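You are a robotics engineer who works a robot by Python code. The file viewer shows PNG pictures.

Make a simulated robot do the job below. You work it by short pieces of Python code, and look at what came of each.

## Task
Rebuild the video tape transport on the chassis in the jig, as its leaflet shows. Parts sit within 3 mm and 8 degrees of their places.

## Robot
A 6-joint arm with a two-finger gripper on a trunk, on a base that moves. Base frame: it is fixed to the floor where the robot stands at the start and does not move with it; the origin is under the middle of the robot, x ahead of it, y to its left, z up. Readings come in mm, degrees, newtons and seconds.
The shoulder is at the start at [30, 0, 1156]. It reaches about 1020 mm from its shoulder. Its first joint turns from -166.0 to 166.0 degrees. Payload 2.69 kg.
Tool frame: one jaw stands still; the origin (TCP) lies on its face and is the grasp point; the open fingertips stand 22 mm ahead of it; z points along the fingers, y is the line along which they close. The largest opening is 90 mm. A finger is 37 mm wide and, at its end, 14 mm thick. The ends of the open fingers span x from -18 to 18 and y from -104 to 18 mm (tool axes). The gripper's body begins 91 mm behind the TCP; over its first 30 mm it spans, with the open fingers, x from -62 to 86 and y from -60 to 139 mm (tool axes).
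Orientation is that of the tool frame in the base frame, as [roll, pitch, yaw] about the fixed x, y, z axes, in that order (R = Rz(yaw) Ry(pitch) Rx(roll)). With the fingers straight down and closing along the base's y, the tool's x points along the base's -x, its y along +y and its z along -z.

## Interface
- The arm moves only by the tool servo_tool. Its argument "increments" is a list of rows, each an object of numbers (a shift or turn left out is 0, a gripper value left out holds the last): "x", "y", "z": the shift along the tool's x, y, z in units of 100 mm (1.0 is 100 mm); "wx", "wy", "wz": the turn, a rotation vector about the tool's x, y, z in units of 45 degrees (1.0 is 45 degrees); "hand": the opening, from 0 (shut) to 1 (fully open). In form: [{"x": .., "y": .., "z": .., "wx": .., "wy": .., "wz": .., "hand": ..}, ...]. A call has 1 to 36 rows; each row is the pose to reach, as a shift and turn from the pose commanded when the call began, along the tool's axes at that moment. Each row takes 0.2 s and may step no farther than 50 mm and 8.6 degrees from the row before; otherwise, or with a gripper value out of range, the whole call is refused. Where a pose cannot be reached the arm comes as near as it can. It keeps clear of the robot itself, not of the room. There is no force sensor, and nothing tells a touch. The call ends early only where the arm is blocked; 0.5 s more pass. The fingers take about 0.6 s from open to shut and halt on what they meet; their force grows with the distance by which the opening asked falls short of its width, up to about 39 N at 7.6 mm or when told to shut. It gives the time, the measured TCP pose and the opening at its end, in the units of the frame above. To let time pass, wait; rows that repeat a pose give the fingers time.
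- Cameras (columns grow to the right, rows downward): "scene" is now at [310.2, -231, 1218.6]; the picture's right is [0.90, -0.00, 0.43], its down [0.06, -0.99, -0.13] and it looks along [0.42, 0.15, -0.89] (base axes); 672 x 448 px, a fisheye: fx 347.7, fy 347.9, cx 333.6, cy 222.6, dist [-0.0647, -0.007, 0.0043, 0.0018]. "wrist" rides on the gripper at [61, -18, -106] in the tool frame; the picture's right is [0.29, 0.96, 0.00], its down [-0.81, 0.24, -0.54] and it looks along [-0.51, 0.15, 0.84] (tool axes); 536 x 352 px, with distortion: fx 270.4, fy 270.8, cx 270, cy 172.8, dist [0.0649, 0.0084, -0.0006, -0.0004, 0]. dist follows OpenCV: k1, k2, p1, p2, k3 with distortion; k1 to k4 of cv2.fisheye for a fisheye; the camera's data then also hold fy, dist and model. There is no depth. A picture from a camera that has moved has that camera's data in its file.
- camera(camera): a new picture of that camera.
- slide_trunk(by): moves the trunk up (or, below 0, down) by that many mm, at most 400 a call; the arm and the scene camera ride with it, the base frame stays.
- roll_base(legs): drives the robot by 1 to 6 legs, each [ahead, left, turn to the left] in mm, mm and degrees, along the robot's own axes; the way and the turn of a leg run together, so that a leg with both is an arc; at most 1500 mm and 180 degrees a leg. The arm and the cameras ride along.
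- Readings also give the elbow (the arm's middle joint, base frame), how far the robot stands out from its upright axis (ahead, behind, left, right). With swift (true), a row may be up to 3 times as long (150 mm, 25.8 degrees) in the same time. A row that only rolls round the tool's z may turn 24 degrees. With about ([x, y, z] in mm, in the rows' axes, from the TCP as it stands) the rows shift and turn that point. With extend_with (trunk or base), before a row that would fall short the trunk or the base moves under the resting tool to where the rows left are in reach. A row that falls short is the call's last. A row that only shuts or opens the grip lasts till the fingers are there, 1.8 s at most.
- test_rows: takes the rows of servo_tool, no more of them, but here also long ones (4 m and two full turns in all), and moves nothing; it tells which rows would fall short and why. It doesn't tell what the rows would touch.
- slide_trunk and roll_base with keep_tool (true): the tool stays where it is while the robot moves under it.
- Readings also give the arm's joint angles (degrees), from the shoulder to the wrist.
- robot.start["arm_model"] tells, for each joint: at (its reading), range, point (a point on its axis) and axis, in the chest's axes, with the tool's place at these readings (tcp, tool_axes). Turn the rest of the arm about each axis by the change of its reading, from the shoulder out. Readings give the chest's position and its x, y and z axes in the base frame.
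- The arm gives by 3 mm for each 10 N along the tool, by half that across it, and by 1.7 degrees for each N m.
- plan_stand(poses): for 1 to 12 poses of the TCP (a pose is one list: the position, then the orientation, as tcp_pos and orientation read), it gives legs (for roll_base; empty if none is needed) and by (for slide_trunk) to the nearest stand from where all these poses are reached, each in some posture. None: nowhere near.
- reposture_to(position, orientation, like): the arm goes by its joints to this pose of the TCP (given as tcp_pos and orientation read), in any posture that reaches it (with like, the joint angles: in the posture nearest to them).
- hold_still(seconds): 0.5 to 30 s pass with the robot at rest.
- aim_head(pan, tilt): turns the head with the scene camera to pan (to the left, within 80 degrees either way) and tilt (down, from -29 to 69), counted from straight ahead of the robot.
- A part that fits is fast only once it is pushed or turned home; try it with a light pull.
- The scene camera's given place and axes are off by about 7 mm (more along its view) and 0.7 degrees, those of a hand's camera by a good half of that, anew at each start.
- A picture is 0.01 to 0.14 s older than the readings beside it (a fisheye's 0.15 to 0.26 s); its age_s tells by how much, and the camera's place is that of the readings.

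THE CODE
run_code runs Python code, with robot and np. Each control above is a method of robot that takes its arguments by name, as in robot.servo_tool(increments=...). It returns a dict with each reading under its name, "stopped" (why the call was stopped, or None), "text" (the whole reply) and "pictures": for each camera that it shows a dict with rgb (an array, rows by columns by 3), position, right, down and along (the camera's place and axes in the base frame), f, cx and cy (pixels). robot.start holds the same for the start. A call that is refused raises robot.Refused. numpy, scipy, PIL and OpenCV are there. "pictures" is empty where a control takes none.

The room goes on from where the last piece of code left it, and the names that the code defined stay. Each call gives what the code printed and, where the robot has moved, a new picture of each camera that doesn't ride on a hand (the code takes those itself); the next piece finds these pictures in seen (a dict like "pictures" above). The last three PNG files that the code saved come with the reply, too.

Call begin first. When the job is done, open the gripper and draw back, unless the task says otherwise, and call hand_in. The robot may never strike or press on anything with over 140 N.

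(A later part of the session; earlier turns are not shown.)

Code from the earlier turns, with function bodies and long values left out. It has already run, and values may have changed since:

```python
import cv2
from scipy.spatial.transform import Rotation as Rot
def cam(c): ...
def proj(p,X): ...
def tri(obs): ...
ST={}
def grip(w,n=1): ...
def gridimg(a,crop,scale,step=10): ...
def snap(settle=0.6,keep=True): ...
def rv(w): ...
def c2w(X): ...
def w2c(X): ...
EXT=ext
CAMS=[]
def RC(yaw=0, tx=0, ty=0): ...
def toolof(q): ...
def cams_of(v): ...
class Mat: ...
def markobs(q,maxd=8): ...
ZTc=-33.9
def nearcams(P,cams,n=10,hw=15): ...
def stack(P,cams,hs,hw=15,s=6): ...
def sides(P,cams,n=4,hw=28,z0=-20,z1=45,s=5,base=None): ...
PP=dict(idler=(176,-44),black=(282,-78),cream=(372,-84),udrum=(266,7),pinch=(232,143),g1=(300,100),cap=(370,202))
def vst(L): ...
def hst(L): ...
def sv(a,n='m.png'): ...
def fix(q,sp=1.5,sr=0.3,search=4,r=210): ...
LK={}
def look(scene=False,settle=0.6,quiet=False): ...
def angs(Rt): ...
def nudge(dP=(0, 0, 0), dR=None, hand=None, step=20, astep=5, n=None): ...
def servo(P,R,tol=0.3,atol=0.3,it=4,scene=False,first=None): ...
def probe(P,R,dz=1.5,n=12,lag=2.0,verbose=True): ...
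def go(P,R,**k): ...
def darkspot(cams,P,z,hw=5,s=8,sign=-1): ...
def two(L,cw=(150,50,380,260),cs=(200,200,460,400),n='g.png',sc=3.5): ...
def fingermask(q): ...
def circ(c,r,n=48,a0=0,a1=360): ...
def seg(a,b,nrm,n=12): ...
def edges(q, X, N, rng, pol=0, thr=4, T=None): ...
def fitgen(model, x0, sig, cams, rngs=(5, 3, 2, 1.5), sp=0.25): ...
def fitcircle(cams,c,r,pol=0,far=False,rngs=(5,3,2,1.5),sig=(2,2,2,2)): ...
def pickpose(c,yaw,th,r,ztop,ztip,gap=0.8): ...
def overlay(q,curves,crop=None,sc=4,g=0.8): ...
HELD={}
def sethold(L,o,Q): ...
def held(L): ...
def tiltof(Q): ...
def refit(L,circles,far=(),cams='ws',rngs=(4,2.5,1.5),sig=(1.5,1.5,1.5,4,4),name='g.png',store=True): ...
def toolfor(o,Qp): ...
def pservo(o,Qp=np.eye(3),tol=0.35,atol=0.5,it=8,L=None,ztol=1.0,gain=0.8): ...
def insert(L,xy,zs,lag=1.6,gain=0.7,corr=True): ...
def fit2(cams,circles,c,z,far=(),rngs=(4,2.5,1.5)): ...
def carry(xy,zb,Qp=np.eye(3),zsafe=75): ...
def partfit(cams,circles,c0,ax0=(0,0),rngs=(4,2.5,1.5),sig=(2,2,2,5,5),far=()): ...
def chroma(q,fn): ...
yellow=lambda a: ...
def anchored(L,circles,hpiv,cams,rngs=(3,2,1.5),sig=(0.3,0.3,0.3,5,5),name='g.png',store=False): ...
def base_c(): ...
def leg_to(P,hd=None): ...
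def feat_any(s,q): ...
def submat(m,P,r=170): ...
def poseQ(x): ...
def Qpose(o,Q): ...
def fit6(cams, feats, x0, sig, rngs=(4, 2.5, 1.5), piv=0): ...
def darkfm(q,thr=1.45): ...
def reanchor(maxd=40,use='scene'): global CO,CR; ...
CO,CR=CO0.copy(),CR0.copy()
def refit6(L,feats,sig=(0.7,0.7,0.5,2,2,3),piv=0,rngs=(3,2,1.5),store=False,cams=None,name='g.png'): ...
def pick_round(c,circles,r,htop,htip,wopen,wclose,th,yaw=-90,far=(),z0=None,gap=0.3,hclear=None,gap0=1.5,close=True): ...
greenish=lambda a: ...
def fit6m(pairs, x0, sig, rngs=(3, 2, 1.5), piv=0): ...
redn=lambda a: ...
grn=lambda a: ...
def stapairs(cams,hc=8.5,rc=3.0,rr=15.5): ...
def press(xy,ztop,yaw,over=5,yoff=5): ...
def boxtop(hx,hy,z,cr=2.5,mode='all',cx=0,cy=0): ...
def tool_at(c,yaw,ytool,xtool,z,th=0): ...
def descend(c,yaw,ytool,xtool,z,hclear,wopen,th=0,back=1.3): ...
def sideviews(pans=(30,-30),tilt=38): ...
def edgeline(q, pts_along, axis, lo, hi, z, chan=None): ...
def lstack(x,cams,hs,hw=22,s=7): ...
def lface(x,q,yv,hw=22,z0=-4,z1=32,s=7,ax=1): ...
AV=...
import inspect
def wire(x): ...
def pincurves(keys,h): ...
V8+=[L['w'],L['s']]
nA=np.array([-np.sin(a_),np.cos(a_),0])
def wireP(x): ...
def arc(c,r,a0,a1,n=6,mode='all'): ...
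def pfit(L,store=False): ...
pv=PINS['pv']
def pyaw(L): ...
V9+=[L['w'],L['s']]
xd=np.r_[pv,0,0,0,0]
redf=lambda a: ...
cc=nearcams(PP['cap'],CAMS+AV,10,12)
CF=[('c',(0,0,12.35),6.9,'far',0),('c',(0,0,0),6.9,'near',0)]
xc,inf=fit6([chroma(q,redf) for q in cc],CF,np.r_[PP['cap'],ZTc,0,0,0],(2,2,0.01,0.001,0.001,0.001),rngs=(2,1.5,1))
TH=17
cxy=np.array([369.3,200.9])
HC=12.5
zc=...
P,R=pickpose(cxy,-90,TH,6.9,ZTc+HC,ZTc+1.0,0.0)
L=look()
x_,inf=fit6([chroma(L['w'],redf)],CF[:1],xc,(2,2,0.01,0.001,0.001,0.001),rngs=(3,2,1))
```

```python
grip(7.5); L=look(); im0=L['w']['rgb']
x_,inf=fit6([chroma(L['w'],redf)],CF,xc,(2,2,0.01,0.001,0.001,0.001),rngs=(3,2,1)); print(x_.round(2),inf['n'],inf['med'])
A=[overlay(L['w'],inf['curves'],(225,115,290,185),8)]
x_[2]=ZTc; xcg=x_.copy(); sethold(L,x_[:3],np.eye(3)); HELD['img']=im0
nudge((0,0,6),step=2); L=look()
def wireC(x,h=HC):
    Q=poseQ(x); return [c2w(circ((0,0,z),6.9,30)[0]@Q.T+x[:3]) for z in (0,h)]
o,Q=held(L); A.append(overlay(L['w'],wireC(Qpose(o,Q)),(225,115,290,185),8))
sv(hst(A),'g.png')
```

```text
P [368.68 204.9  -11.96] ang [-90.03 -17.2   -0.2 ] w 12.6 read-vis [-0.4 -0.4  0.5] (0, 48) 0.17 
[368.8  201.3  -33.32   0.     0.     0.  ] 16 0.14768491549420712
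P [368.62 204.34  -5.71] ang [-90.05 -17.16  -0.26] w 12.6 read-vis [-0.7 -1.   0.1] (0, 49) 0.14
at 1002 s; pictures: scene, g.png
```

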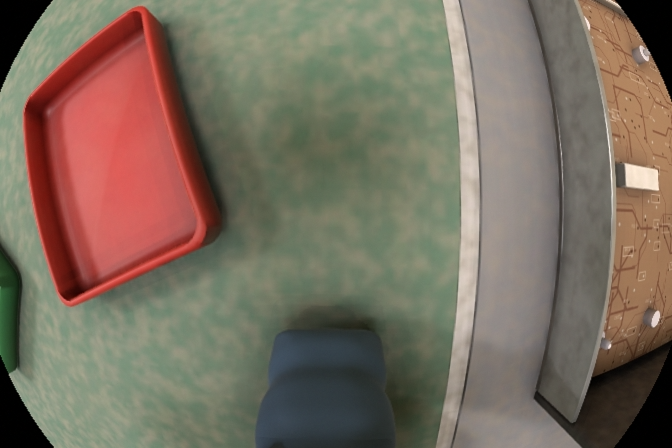

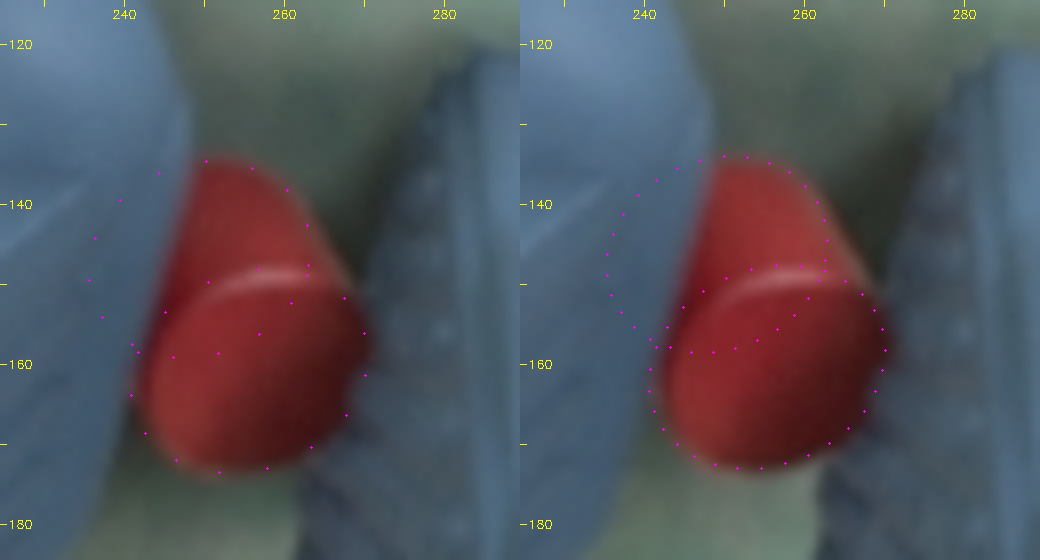

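```python
nudge((0,0,40),step=10); L=look()
from scipy.optimize import least_squares
from scipy.spatial import ConvexHull
def redpts(q,c,hw=28,S=6):
    u,v=int(c[0]),int(c[1]); a=q['rgb'][v-hw:v+hw,u-hw:u+hw].astype(np.float32)
    a=cv2.resize(a,None,fx=S,fy=S,interpolation=cv2.INTER_CUBIC); a=np.maximum(a,1)
    lin=(a/255)**2.2; g=lin[...,0]-lin[...,1]
    m=(a[...,0]/a.sum(-1)>0.41).astype(np.uint8)
    cs,_=cv2.findContours(m,cv2.RETR_EXTERNAL,cv2.CHAIN_APPROX_NONE); cn=max(cs,key=len)[:,0].astype(float)
    t=np.roll(cn,-8,0)-np.roll(cn,8,0); t/=np.linalg.norm(t,axis=1)[:,None]; n=np.c_[t[:,1],-t[:,0]]
    if ((cn-cn.mean(0))*n).sum()<0: n=-n
    out=[]
    for p,k in list(zip(cn,n))[::5]:
        s=np.arange(-2.2*S,2.2*S+1); xy=p+s[:,None]*k
        pr=cv2.remap(lin,xy[:,0].astype(np.float32)[None],xy[:,1].astype(np.float32)[None],cv2.INTER_LINEAR)[0]
        bg=pr[-3:].mean(0); fg=pr[:3].mean(0)
        blue=bg[2]>bg[1]*1.12
        w=np.array([1,-bg[0]/bg[1],0]); f=(pr@w)/(fg@w+1e-9)
        i=np.where(f>0.5)[0]
        if len(i)==0 or i[-1]>=len(s)-1: continue
        i=i[-1]; ss=s[i]+(f[i]-0.5)/(f[i]-f[i+1]); e=p+ss*k
        out.append((*((e+0.5)/S-0.5+[u-hw,v-hw]),blue))
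    return np.array(out)
def silres(q,x,pts,r,h):
    Q=poseQ(x); X=np.vstack([circ((0,0,z),rr,90)[0] for z,rr in ((0,r),(h-0.8,r),(h-0.25,r-0.25),(h,r-0.8))])@Q.T+x[:3]
    H=ConvexHull(proj(q,c2w(X))).equations
    return (pts[:,:2]@H[:,:2].T+H[:,2]).max(1)
# size from the free-standing views
obs=[]
for q in cc:
    try:
        p=redpts(q,proj(q,c2w([369.3,200.9,ZTc+6])),24); obs.append((q,p[p[:,2]==0]))
    except Exception as e: print(e)
f=lambda v:np.concatenate([silres(q,np.r_[v[:2],ZTc,0,0,0],p,v[2],v[3]) for q,p in obs])
s=least_squares(f,[369.3,200.9,6.9,12.5],loss='soft_l1',f_scale=0.3); print(s.x,np.median(abs(s.fun)),len(s.fun))
RCp,HC=s.x[2:]
def capfit(L,store=False,sz=0.1):
    o,Q=held(L); x0=Qpose(o,Q); p=redpts(L['w'],proj(L['w'],c2w(o+[0,0,6]))); p0=p; p=p[p[:,2]==0]
    f=lambda v:np.r_[silres(L['w'],np.r_[v,0],p,RCp,HC)/0.5,(v-x0[:5])/[1,1,sz,6,6]]
    s=least_squares(f,x0[:5],loss='soft_l1'); x=np.r_[s.x,x0[5]]
    print('diff',(x-x0).round(2),len(p),np.median(abs(s.fun[:-5]))*0.5,np.sqrt(np.diag(np.linalg.inv(s.jac.T@s.jac))).round(2))
    if store: sethold(L,x[:3],poseQ(x))
    im=overlay(L['w'],wireC(x,HC),(225,115,290,185),8)
    for u in p: cv2.circle(im,(int((u[0]-225+0.5)*8),int((u[1]-115+0.5)*8)),2,(255,255,0),-1)
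    return x,im
x_,im=capfit(L); sv(im,'g.png')
```

```text
P [369.07 203.49  34.81] ang [-90.06 -17.12  -0.16] w 12.6 read-vis [ 0.7  0.5 -0.1] (0, 75) 0.13 
[369.27  200.886   6.908  13.912] 0.4042506794081646 587
diff [-0.01  0.12 -0.   -3.37  0.66  0.  ] 61 0.14269466586374335 [0.14 0.19 0.1  1.53 1.26]
at 1004 s; pictures: scene, g.png
```

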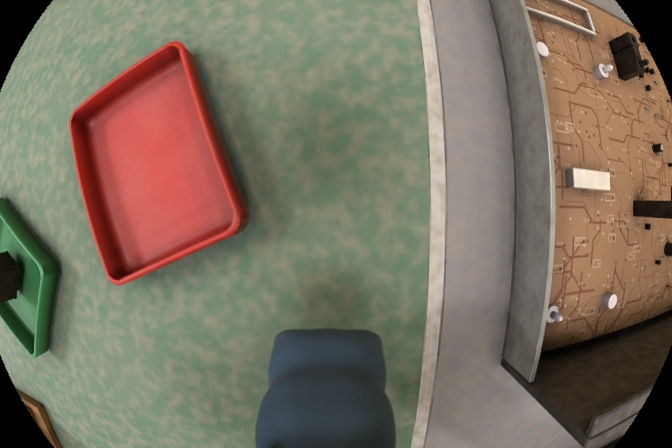

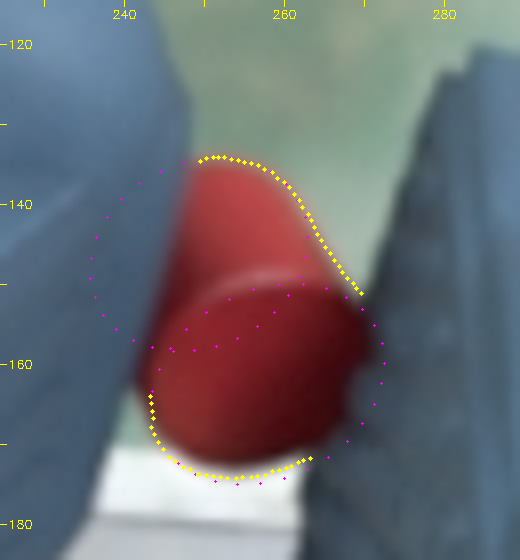

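```python
x_[3]=-2.7; x_[4]=0.3; HC=13.0; sethold(L,x_[:3],poseQ(x_))
QC=rv([0,0,36])
nudge((0,0,90),step=30)
P,R=toolfor((*pv,100),QC); print(P,angs(R))
go(P,R,step=35)
nudge((0,0,-45),step=12)
L=pservo((*pv,46),QC,tol=0.35)
L=look(True)
o,Q=held(L); xh=Qpose(o,Q)
pcv=[c2w(circ((*pv,40),1.5,14)[0]),c2w(circ((*pv,30),2.5,14)[0]),c2w(circ((*pv,30),7,24)[0])]
sv(hst([overlay(L['w'],wireC(xh,HC)+pcv,(210,90,310,200),6),overlay(L['s'],wireC(xh,HC)+pcv,(260,220,470,448),3)]),'g.png')
```

```text
[-91.9  -16.18 122.08] [-53.99  -19.822  -0.46 ]
  e [-1.5   1.06 12.97] a 0.24 (0, 0) 9 12.6
  e [ 1.32  0.42 -0.77] a 0.33 (6, 2) 0.17 12.6
  e [ 0.29 -0.01 -1.13] a 0.37 (6, 2) 0.1 12.6
  e [-0.85 -0.54  0.7 ] a 0.51 (6, 2) 0.18 12.6
  e [ 0.32 -0.68 -0.01] a 0.29 (5, 2) 0.11 12.6
  e [ 0.02 -0.53 -0.54] a 0.27 (5, 2) 0.13 12.6
  e [-0.13  1.01 -0.89] a 0.25 (5, 2) 0.1 12.6
  e [ 0.16  0.3  -0.46] a 0.28 (6, 2) 0.26 12.6
P [-91.76 -15.98  67.6 ] ang [-53.99 -19.99  -0.7 ] w 12.6 read-vis [0.  1.5 0.1] (6, 2) 0.26 ((16, 106), 0.1)
at 1019 s; pictures: scene, g.png
```

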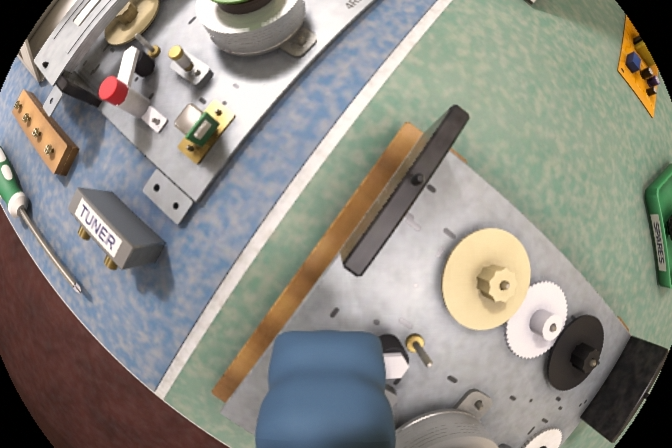

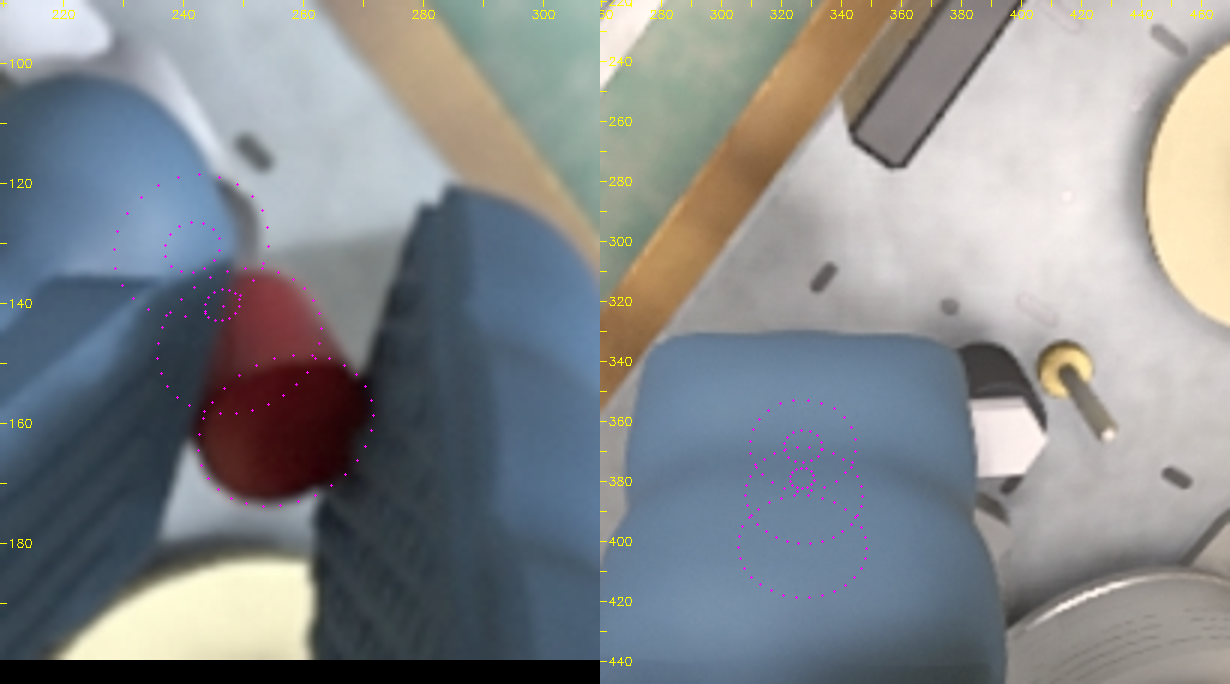

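```python
def camR(q): return np.c_[q['right'],q['down'],q['along']]
rel=[]
for qw,qs in [(V8[0],V8[1]),(V8[2],V8[3]),(V8[4],V8[5]),(V9[0],V9[1]),(V9[2],V9[3]),(V9[4],V9[5])]:
    pt,Rt=toolof(qw); Rs=camR(qs)
    rel.append((Rs.T@(pt-qs['position']),Rs.T@Rt)); print(rel[-1][0].round(2),Rot.from_matrix(rel[0][1].T@rel[-1][1]).as_rotvec(degrees=True).round(2),qw['n'],qs['n'])
RELp=np.mean([r[0] for r in rel],0); RELR=Rot.from_matrix([r[1] for r in rel]).mean().as_matrix()
def byscene(L):
    qs=L['s']; Rs=camR(qs); return w2c(qs['position']+Rs@RELp),CR.T@Rs@RELR
Ps,Rs_=byscene(L); print(Ps-L['P'],Rot.from_matrix(Rs_@L['R'].T).as_rotvec(degrees=True))
print('cap by wrist',held(L)[0]-np.r_[pv,0],'by scene',Ps+Rs_@HELD['o']-np.r_[pv,0])
```

```text
[-2.27 54.7  90.83] [0. 0. 0.] (8, 10) (21, 0)
[-2.36 54.63 90.79] [0.06 0.04 0.  ] (8, 9) (18, 7)
[-2.34 54.62 90.71] [0.09 0.09 0.01] (14, 19) (18, 16)
[-2.24 55.22 90.43] [0.23 0.22 0.01] (11, 16) (16, 83)
[-2.09 55.19 90.51] [ 0.22  0.21 -0.01] (10, 22) (17, 42)
[-2.47 54.43 91.06] [ 0.02 -0.05  0.02] (5, 12) (17, 13)
[-0.189  0.385 -0.511] [-0.051 -0.136 -0.076]
cap by wrist [ 0.175  0.3   45.516] by scene [ 0.036  0.663 45.011]
at 1019 s; pictures: none, as the robot has not moved
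```

```python
look0=look
FUSE=[0.6]
def look(scene=False,settle=0.6,quiet=False):
    if not FUSE[0]: return look0(scene,settle,quiet)
    L=look0(True,settle,True); Ps,Rs_=byscene(L); k=FUSE[0]
    L['dis']=Ps-L['P']
    if np.linalg.norm(L['dis'])<3:
        L['P']=L['P']+k*(Ps-L['P']); L['R']=Rot.from_rotvec(k*Rot.from_matrix(Rs_@L['R'].T).as_rotvec()).as_matrix()@L['R']; L['Rt']=CR@L['R']; L['pt']=c2w(L['P'])
    else: print('cams disagree',L['dis'])
    LK.clear(); LK.update(L)
    if not quiet: print('P',L['P'].round(2),angs(L['Rt']).round(2),L['width'],'dis',L['dis'].round(2),L['w']['n'],L['s']['n'])
    return L
L=pservo((*pv,42.5),QC,tol=0.3,it=6)
L,ims=insert(L,pv,[40.5,39,37.5,36,34,32],lag=1.5)
o,Q=held(L); xh=Qpose(o,Q)
sv(hst([gridimg(a,(225,115,290,185),4) for a in ims]),'a.png')
sv(hst([overlay(L['w'],wireC(xh,HC)+pcv,(210,90,310,200),6),overlay(L['s'],wireC(xh,HC)+pcv,(260,220,470,448),3)]),'g.png')
```

```text
e [0.08 0.53 2.73] a 0.31 (6, 2) 0.25 12.6
  e [-0.26 -0.23  0.56] a 0.28 (6, 2) 0.1 12.6
  e [-0.04 -0.87  0.14] a 0.28 (6, 2) 0.17 12.6
  e [-0.03 -0.88  0.11] a 0.28 (6, 2) 0.19 12.6
  e [-0.35  0.77  0.12] a 0.3 (6, 2) 0.14 12.6
  e [-0.06  0.02 -0.3 ] a 0.29 (6, 2) 0.09 12.6
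cmd z 40.5 part [-0.13 -0.53 40.1 ] ang [-54.02 -19.88  -0.74] 12.6 (6, 2)
cmd z 39 part [ 0.08  0.31 39.14] ang [-54.03 -19.9   -0.75] 12.6 (6, 2)
cmd z 37.5 part [-0.19  0.46 37.61] ang [-54.03 -19.87  -0.75] 12.6 (7, 2)
cmd z 36 part [ 0.07 -0.26 35.71] ang [-54.01 -19.9   -0.75] 12.6 (8, 2)
cmd z 34 part [-0.25 -0.11 34.27] ang [-54.03 -19.89  -0.72] 12.6 (9, 2)
cmd z 32 part [-0.42  0.01 32.74] ang [-54.02 -19.87  -0.75] 12.6 (9, 2)
at 1033 s; pictures: scene, a.png, g.png
```

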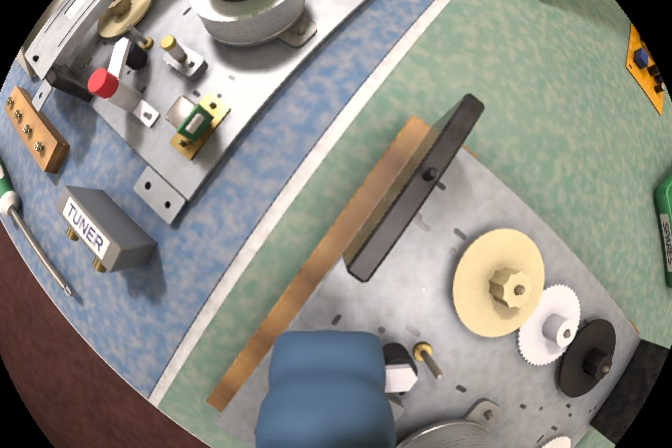

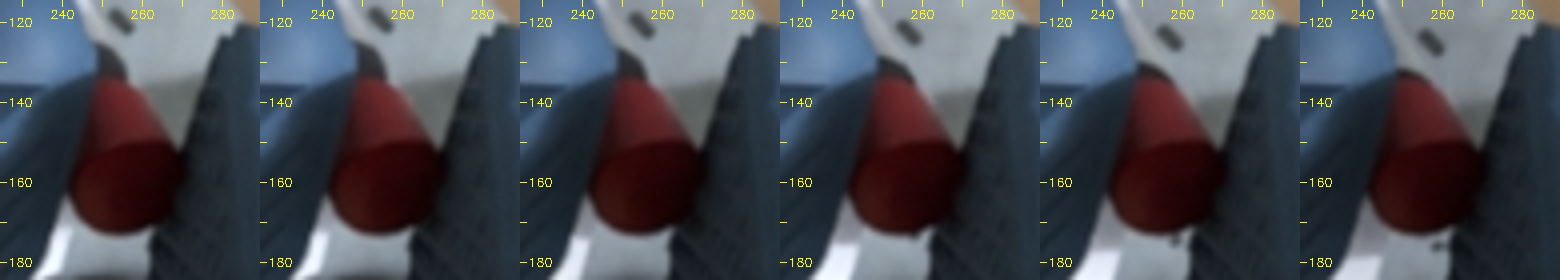

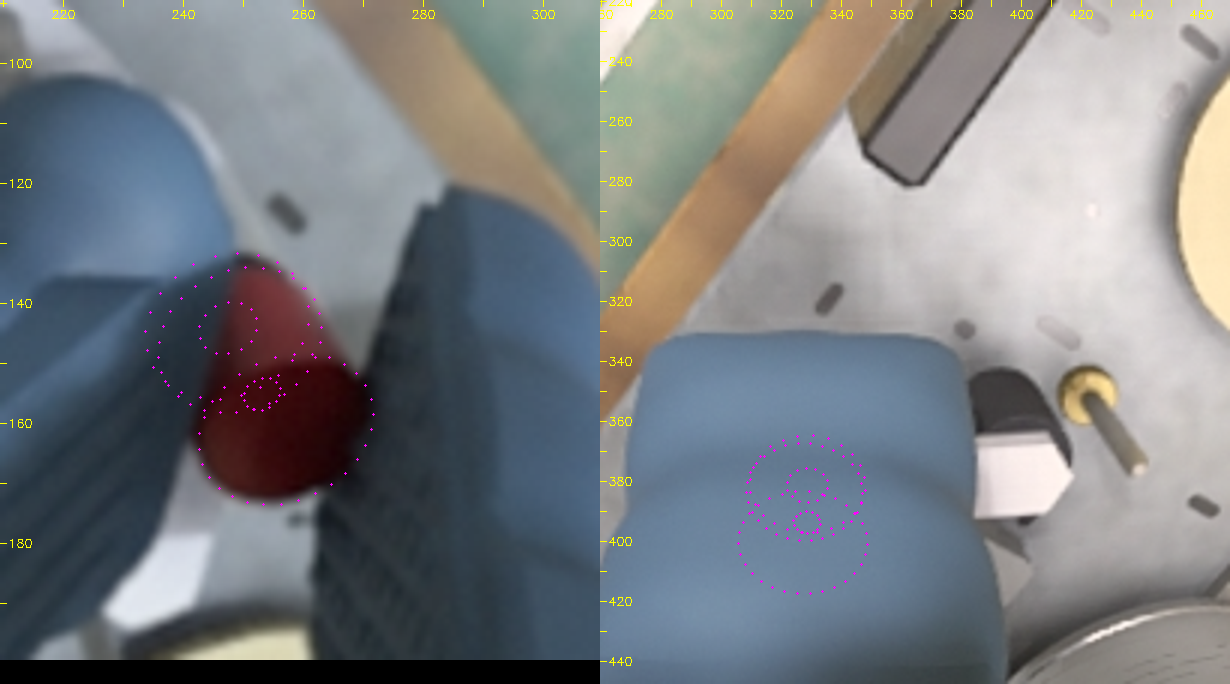

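```python
L,ims=insert(L,pv,[31,30,29,28],lag=1.7)
o,Q=held(L); xh=Qpose(o,Q)
sv(hst([gridimg(a,(225,115,290,185),6) for a in ims]),'a.png')
```

```text
cmd z 31 part [ 0.6  -0.17 30.95] ang [-54.02 -19.9   -0.74] 12.6 (9, 2)
cmd z 30 part [ 0.34 -0.09 29.49] ang [-54.01 -19.91  -0.75] 12.6 (7, 2)
cmd z 29 part [ 0.08 -0.   29.29] ang [-54.03 -19.86  -0.73] 12.0 (7, 2)
cmd z 28 part [ 0.19  0.22 29.26] ang [-54.06 -19.87  -0.65] 12.0 (8, 2)
at 1037 s; pictures: scene, a.png
```

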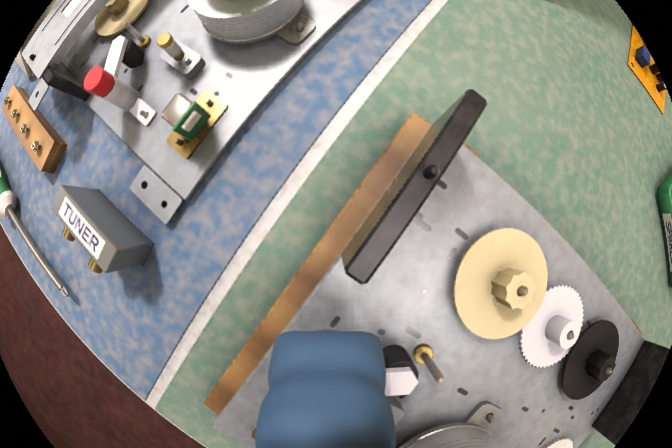

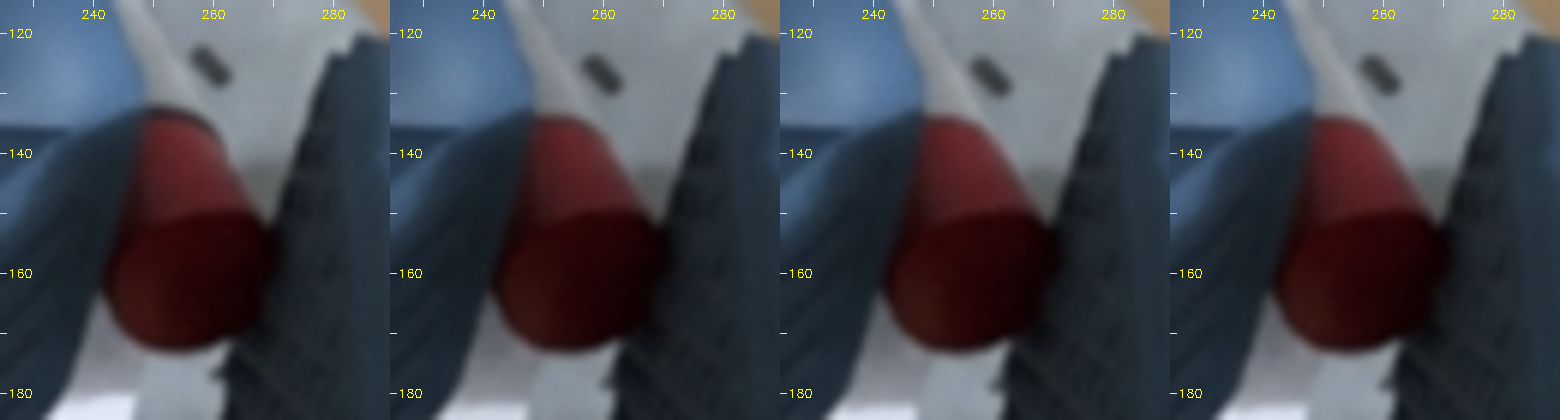

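```python
nudge((0,0,1.3)); grip(17); nudge(nA*1.3+[0,0,1.5],step=1); L=look()
nudge((0,0,30),step=6); L=look(); A=[gridimg(L['w']['rgb'],(200,70,310,200),5)]
press(pv,43,-54,over=5,yoff=6)
nudge((25,-45,20),step=20); L=look(); V10=[L['w'],L['s']]
go(np.array([-20,-105,95.]),RC(-90)); L=look(); V10+=[L['w'],L['s']]
xd=np.r_[pv,30,0,0,0]
sv(hst(A+[overlay(q,wireC(xd,13)) for q in (V10[1],V10[3])]),'g.png')
```

```text
P [-92.65 -15.08  52.12] [-54.01 -19.93  -0.75] 17.0 dis [ 0.05  0.19 -0.62] (8, 2) (13, 101)
P [-92.33 -15.58  82.74] [-53.99 -19.94  -0.77] 17.0 dis [-0.11  0.26 -0.45] (6, 2) (16, 105)
servo 1 err [-0.38 -0.06 -0.49] ang [-53.83  -0.13  -0.08] (12, 13) 0.19
43.5 tip at [-89.85 -18.1   43.45] (13, 12)
41.5 tip at [-89.75 -17.35  42.79] (13, 13)
39.5 tip at [-89.76 -17.29  42.64] (13, 13)
37.5 tip at [-89.73 -17.38  42.51] (13, 13)
P [-62.52 -65.43 111.26] [-53.82  -0.01  -0.1 ] 17.0 dis [-0.3   0.05 -0.19] (14, 11) (17, 55)
P [ -18.83 -107.03   93.61] [-89.97   0.17  -0.07] 17.0 dis [-0.11 -0.18  0.05] (8, 13) (14, 22)
at 1055 s; pictures: scene, g.png
```

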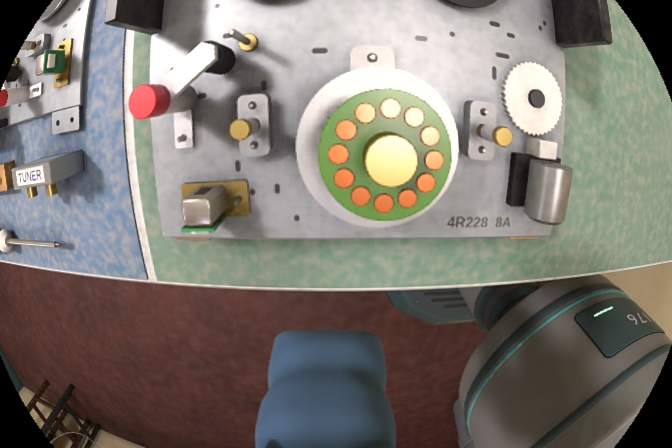

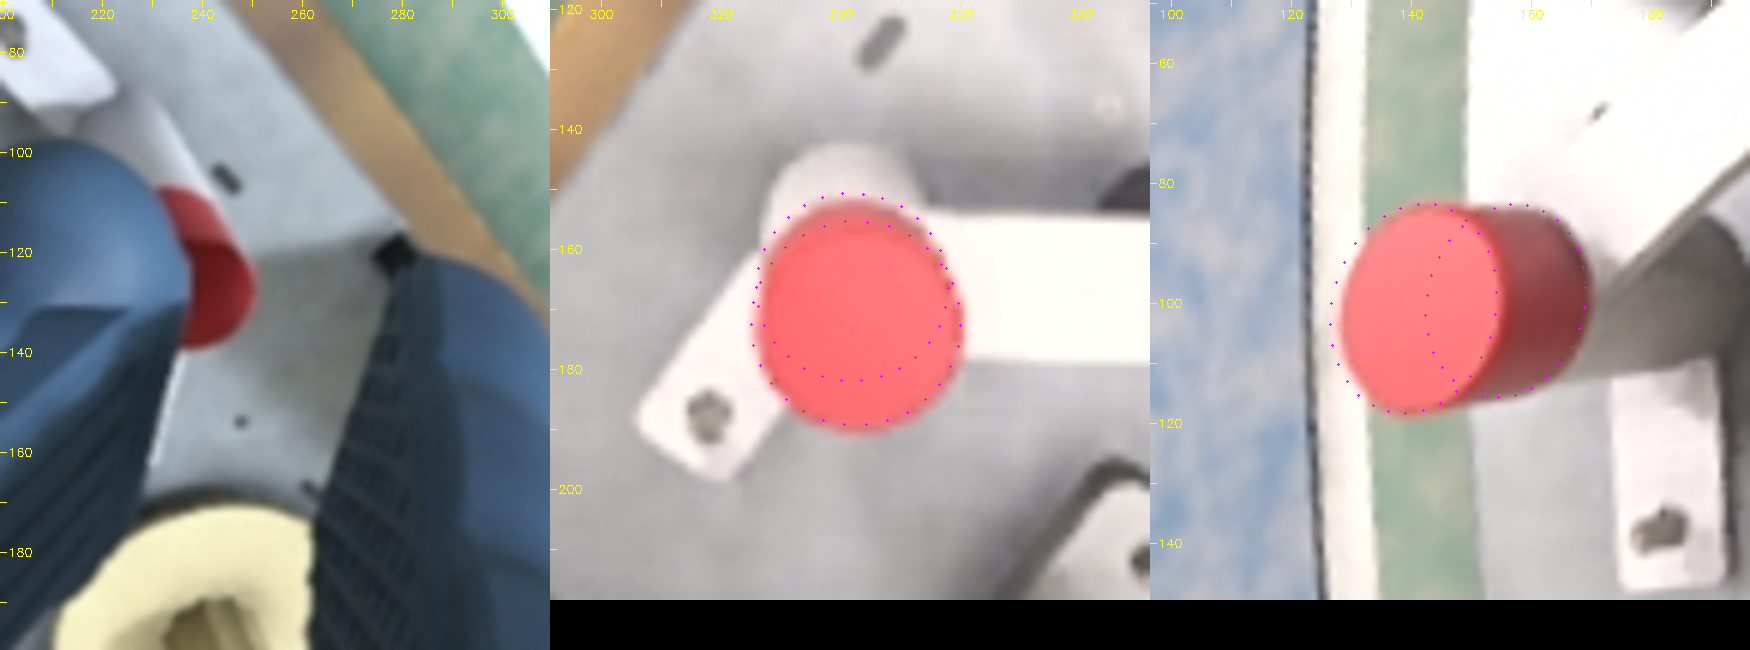

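```python
WV=[]
for P_,yw in [((-90,-20,120),-90),((-140,0,115),-90),((-60,10,120),-60),((90,-20,120),-90),((140,0,115),-90),((60,10,120),-110)]:
    go(np.array(P_,float),RC(yw)); L=look(); WV.append((L['w'],L['s']))
def pinview(P,q,hw=14):
    cv=[c2w(circ((P[0],P[1],45),2.5,16)[0]),c2w(circ((P[0],P[1],P[2]),1.5,12)[0])]
    u=proj(q,c2w([P[0],P[1],48])); cr=(int(u[0]-25),int(u[1]-25),int(u[0]+25),int(u[1]+25))
    if cr[0]<0 or cr[1]<0 or cr[2]>q['rgb'].shape[1] or cr[3]>q['rgb'].shape[0]: return None
    return overlay(q,cv,cr,7,0.5)
A=[pinview((-108.3,55.2,51),q) for w in WV[:3] for q in w[1:]]+[pinview((-108.3,55.2,51),V9[1])]
B=[pinview((108.3,55.2,51),q) for w in WV[3:] for q in w[1:]]
sv(vst([hst([a for a in A if a is not None]),hst([a for a in B if a is not None])]),'g.png')
```

```text
P [-89.22 -19.48 119.05] [-89.97   0.13  -0.01] 17.0 dis [ 0.02 -0.5   0.04] (6, 53) (20, 21)
P [-143.32    0.24  114.96] [-89.98  -0.35  -0.03] 17.0 dis [-0.04 -0.45  0.05] (11, 37) (20, 37)
P [-60.42   8.93 120.14] [-60.17   0.02   0.28] 17.0 dis [ 0.05  0.24 -0.36] (9, 47) (19, 97)
P [ 91.58 -17.16 120.19] [-89.93   0.04  -0.1 ] 17.0 dis [ 0.02 -0.05 -0.12] (8, 72) (16, 146)
P [138.32  -0.05 115.01] [-89.8    0.05   0.18] 17.0 dis [ 0.06 -0.29 -0.26] (0, 116) (15, 163)
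P [ 61.31  10.09 121.23] [-110.16    0.08   -0.17] 17.0 dis [-0.27 -1.32  0.06] (0, 84) (17, 189)
at 1065 s; pictures: scene, g.png
```

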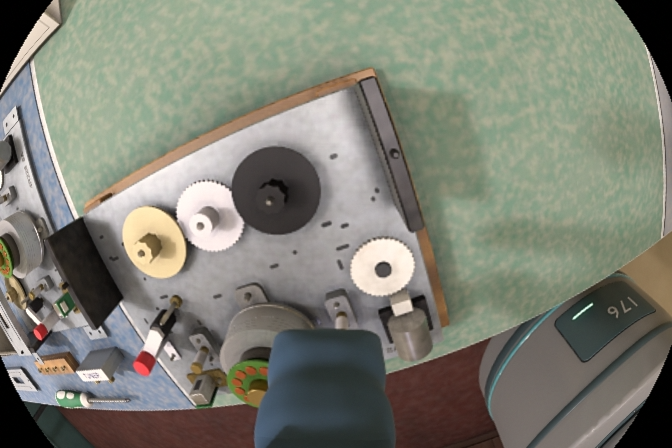

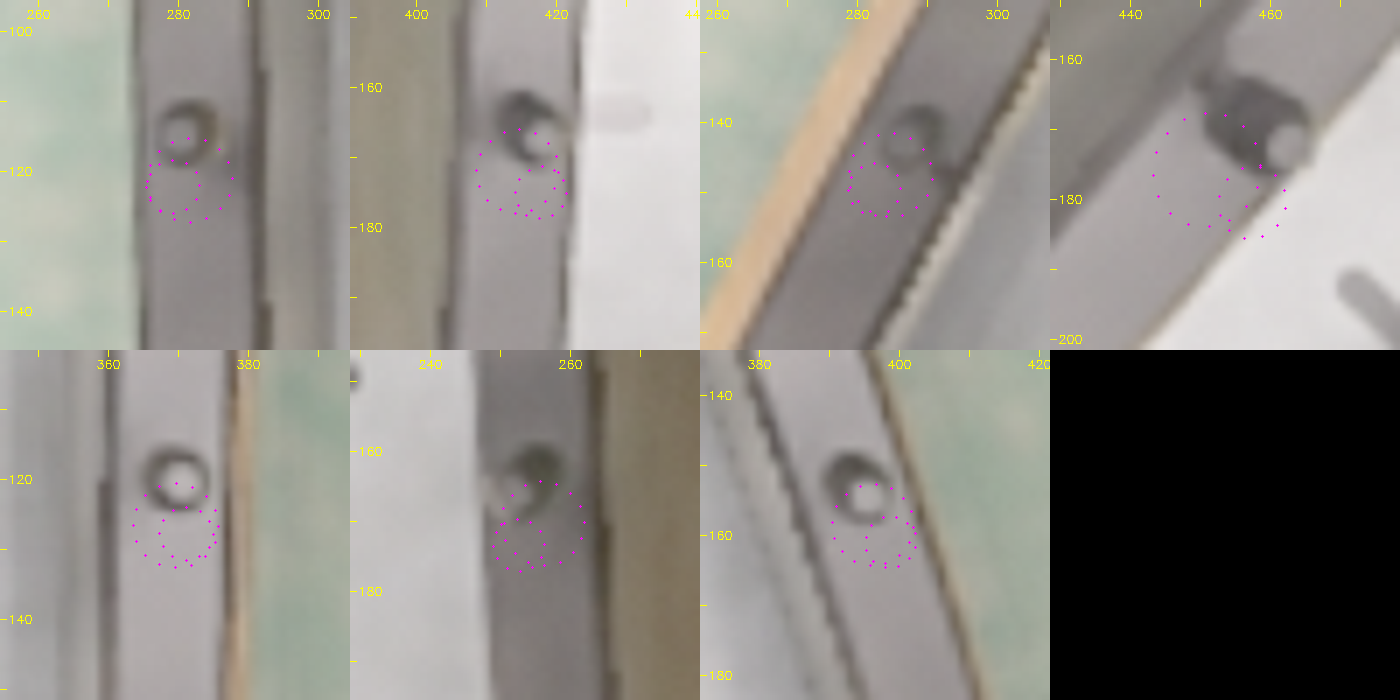

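```python
def tri2(obs):
    f=lambda X:np.concatenate([proj(q,c2w(X))-np.array(u) for q,u in obs])
    s=least_squares(f,w2c(tri(obs)[0]) if False else np.array([np.sign(w2c(obs[0][0]['position'])[0])*108,57,51.])); return s.x,s.fun.round(1)
print(tri2([(WV[0][1],(280.3,114.5)),(WV[1][1],(417.6,167.2)),(WV[2][1],(286.5,144)),(V9[1],(462.3,172.8))]))
print(tri2([(WV[3][1],(370.3,121)),(WV[4][1],(251.5,166.3)),(WV[5][1],(395.3,154.7))]))
def pinview(P,q,r=1.9):
    cv=[c2w(circ((P[0],P[1],45),r,16)[0]),c2w(circ((P[0],P[1],P[2]),1.1,12)[0]),c2w(np.linspace((P[0]-3,P[1]-10,45),(P[0]-3,P[1]+10,45),20)),c2w(np.linspace((P[0]+3,P[1]-10,45),(P[0]+3,P[1]+10,45),20))]
    u=proj(q,c2w([P[0],P[1],48])); cr=(int(u[0]-20),int(u[1]-20),int(u[0]+20),int(u[1]+20))
    return overlay(q,cv,cr,9,0.5)
A=[pinview((-108.33,58.18,52),w[1]) for w in WV[:3]]+[pinview((-108.33,58.18,52),V9[1])]
B=[pinview((108.33,58.18,52),w[1]) for w in WV[3:]]
sv(vst([hst(A),hst(B)]),'g.png')
```

```text
(array([-108.046,   57.954,   49.585]), array([-0. ,  0.5,  0.3,  0.3,  0.2, -0.6, -0. , -0.1]))
(array([107.914,  57.903,  50.462]), array([-0.3, -0.2,  0.1,  0.1,  0.2,  0. ]))
at 1065 s; pictures: g.png
```

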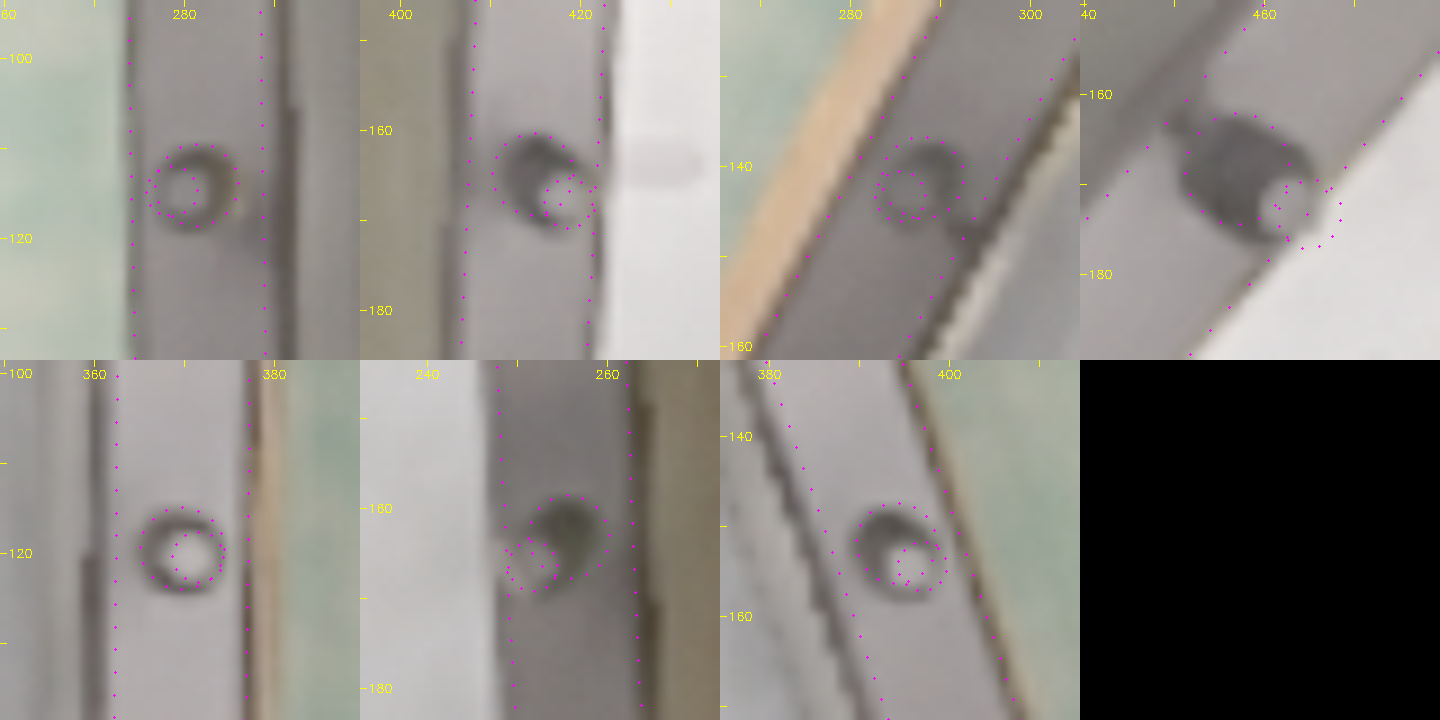

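```python
WP=np.array([[-108.0,57.95],[108.0,57.95]])
FUSE[0]=0
go(np.array([150,0,250.]),RC(-90)); go(np.array([353,-40,300.]),RC(-90))
leg_to((353,-490))
leg_to((-200,-490))
v=snap(); 
sv(hst([cam('wrist')['rgb'],cam('scene')['rgb']]),'g.png')
print(w2c(ST['p']))
```

```text
base (array([ 343.912, -492.236]), np.float64(90.12923922524205)) None [479.0, 270.0, 270.0, 270.0]
base (array([-191.265, -486.359]), np.float64(89.32923922524203)) None [478.0, 270.0, 270.0, 270.0]
[-185.288 -126.145  301.619]
at 1074 s; pictures: scene, g.png
```

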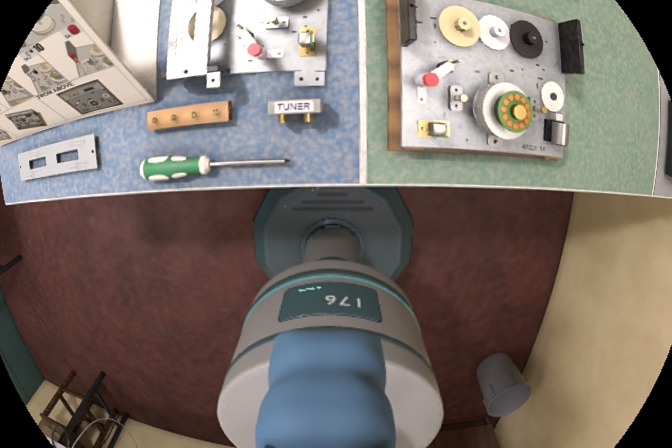

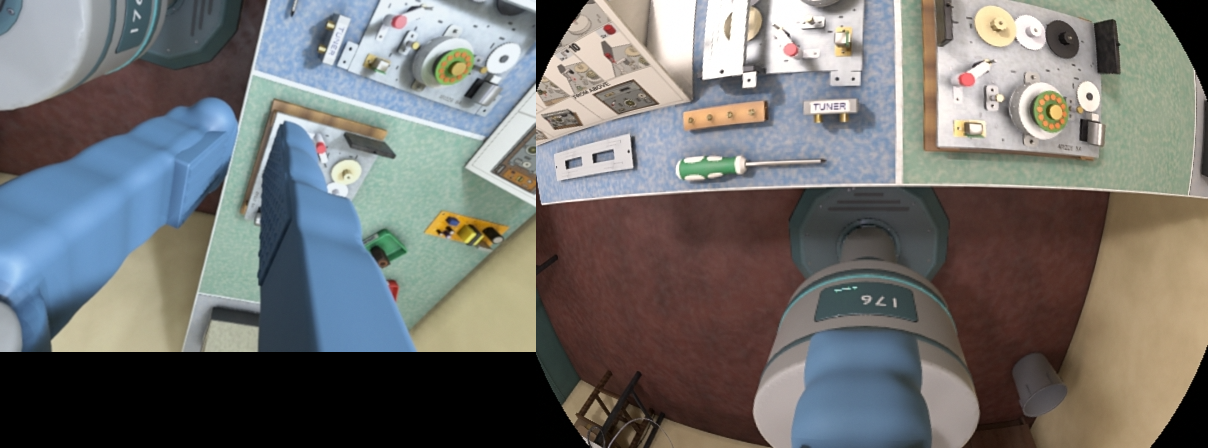

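```python
leg_to((-590,-490))
print(w2c(ST['p']))
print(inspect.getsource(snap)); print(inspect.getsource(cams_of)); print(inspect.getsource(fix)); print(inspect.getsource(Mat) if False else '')
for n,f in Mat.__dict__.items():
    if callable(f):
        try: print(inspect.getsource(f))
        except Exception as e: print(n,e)
sv(hst([cam('wrist')['rgb'],cam('scene')['rgb']]),'g.png')
```

```text
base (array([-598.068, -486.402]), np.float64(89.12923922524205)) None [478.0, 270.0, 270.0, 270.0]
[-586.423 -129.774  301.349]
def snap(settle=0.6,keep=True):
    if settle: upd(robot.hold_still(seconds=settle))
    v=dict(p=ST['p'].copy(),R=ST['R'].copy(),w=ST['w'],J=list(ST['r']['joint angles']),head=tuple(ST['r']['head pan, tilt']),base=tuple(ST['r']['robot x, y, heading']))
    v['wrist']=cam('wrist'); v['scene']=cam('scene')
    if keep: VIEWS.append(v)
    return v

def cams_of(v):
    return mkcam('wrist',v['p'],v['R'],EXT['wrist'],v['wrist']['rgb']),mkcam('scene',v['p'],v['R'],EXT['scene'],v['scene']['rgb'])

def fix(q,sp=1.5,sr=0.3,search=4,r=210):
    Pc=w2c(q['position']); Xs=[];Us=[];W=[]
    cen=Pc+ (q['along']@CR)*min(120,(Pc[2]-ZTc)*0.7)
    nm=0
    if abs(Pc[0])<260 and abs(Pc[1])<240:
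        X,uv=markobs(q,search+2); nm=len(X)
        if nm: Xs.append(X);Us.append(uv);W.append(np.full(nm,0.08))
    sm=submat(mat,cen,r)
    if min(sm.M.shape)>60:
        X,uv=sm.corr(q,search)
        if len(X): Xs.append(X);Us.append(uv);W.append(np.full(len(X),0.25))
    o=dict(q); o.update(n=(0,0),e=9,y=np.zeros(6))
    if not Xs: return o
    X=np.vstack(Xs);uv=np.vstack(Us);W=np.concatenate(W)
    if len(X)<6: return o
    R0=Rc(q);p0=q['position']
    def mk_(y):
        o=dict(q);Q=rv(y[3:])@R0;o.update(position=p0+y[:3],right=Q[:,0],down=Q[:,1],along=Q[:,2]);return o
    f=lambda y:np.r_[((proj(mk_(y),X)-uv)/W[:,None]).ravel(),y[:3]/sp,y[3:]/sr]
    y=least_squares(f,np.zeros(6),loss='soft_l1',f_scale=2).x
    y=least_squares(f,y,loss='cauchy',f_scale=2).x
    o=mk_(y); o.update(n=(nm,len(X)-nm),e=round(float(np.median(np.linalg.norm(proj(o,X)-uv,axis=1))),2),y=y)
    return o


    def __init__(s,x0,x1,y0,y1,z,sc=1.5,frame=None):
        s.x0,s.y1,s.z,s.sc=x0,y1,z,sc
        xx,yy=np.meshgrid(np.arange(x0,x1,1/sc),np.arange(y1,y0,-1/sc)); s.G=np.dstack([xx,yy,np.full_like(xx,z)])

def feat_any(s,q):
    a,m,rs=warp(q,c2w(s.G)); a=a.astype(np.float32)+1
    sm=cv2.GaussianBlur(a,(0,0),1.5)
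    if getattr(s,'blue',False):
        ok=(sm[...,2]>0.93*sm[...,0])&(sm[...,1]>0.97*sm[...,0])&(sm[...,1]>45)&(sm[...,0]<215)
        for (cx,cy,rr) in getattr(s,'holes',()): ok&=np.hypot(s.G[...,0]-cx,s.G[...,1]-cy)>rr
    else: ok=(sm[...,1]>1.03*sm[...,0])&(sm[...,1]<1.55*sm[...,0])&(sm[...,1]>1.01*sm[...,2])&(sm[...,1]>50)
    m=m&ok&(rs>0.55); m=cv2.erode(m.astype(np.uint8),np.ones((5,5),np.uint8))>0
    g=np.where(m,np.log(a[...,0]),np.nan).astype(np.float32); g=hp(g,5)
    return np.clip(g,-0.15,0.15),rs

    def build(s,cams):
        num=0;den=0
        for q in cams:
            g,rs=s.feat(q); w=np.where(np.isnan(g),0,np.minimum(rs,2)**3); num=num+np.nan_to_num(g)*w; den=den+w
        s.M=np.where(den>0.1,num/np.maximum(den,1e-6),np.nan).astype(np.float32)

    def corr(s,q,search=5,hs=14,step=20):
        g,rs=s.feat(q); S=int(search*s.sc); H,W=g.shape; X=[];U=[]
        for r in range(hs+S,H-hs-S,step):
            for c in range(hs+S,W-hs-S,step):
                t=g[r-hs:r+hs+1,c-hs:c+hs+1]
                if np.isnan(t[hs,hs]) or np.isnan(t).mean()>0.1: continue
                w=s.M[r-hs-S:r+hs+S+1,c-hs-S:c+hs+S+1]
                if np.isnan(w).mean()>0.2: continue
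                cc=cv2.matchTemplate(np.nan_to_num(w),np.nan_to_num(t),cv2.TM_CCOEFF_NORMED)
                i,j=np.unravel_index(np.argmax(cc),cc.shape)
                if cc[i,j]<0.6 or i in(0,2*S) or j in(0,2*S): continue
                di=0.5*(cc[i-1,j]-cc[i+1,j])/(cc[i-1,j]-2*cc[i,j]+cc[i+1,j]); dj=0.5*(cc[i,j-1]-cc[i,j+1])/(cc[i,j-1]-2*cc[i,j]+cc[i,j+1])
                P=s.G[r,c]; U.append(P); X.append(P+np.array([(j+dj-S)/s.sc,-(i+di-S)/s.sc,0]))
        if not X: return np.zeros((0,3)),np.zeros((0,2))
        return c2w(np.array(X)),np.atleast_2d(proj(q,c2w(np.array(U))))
at 1076 s; pictures: scene, g.png
```

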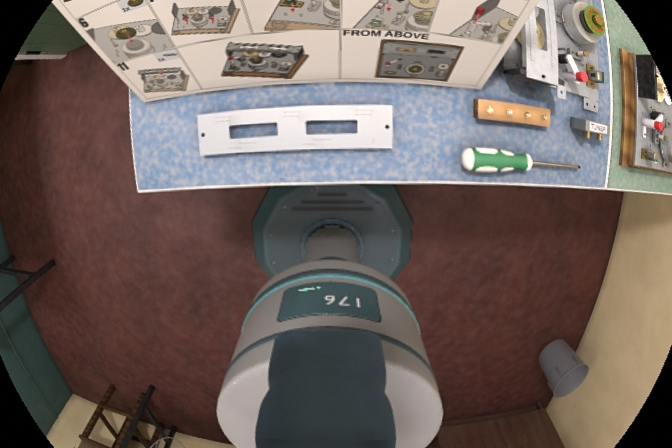

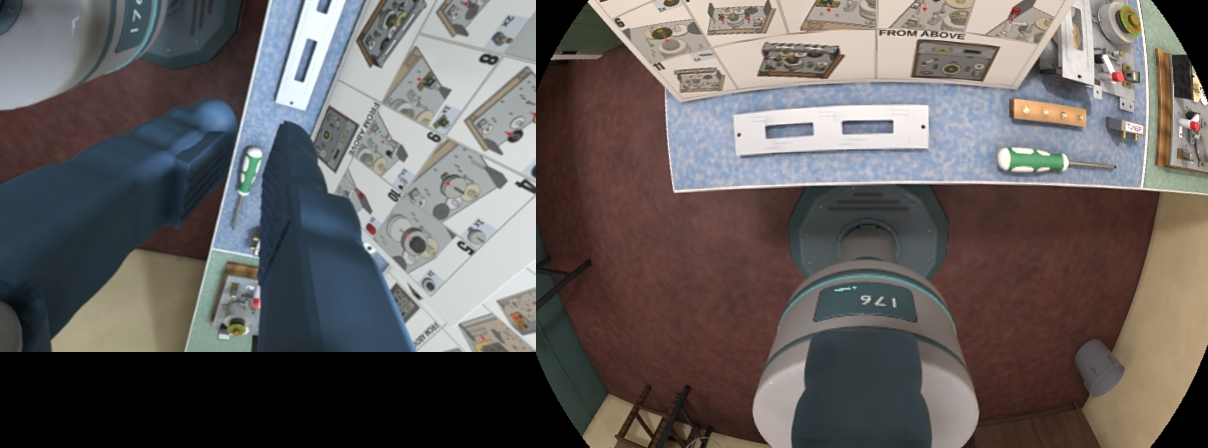

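```python
print(EXT['scene'])
BV=[snap()]
for P_ in [(-630,-145,180),(-700,-145,90),(-630,-145,80),(-560,-145,90)]:
    go(np.array(P_,float),RC(-90)); BV.append(snap())
sv(vst([hst([v['scene']['rgb'] for v in BV[1:3]]),hst([v['scene']['rgb'] for v in BV[3:5]])]),'g.png')
```

```text
(array([ -3.663,  83.092, -66.325]), array([[-1.   , -0.   ,  0.006],
       [-0.002, -0.94 , -0.342],
       [ 0.005, -0.342,  0.94 ]]))
at 1084 s; pictures: scene, g.png
```

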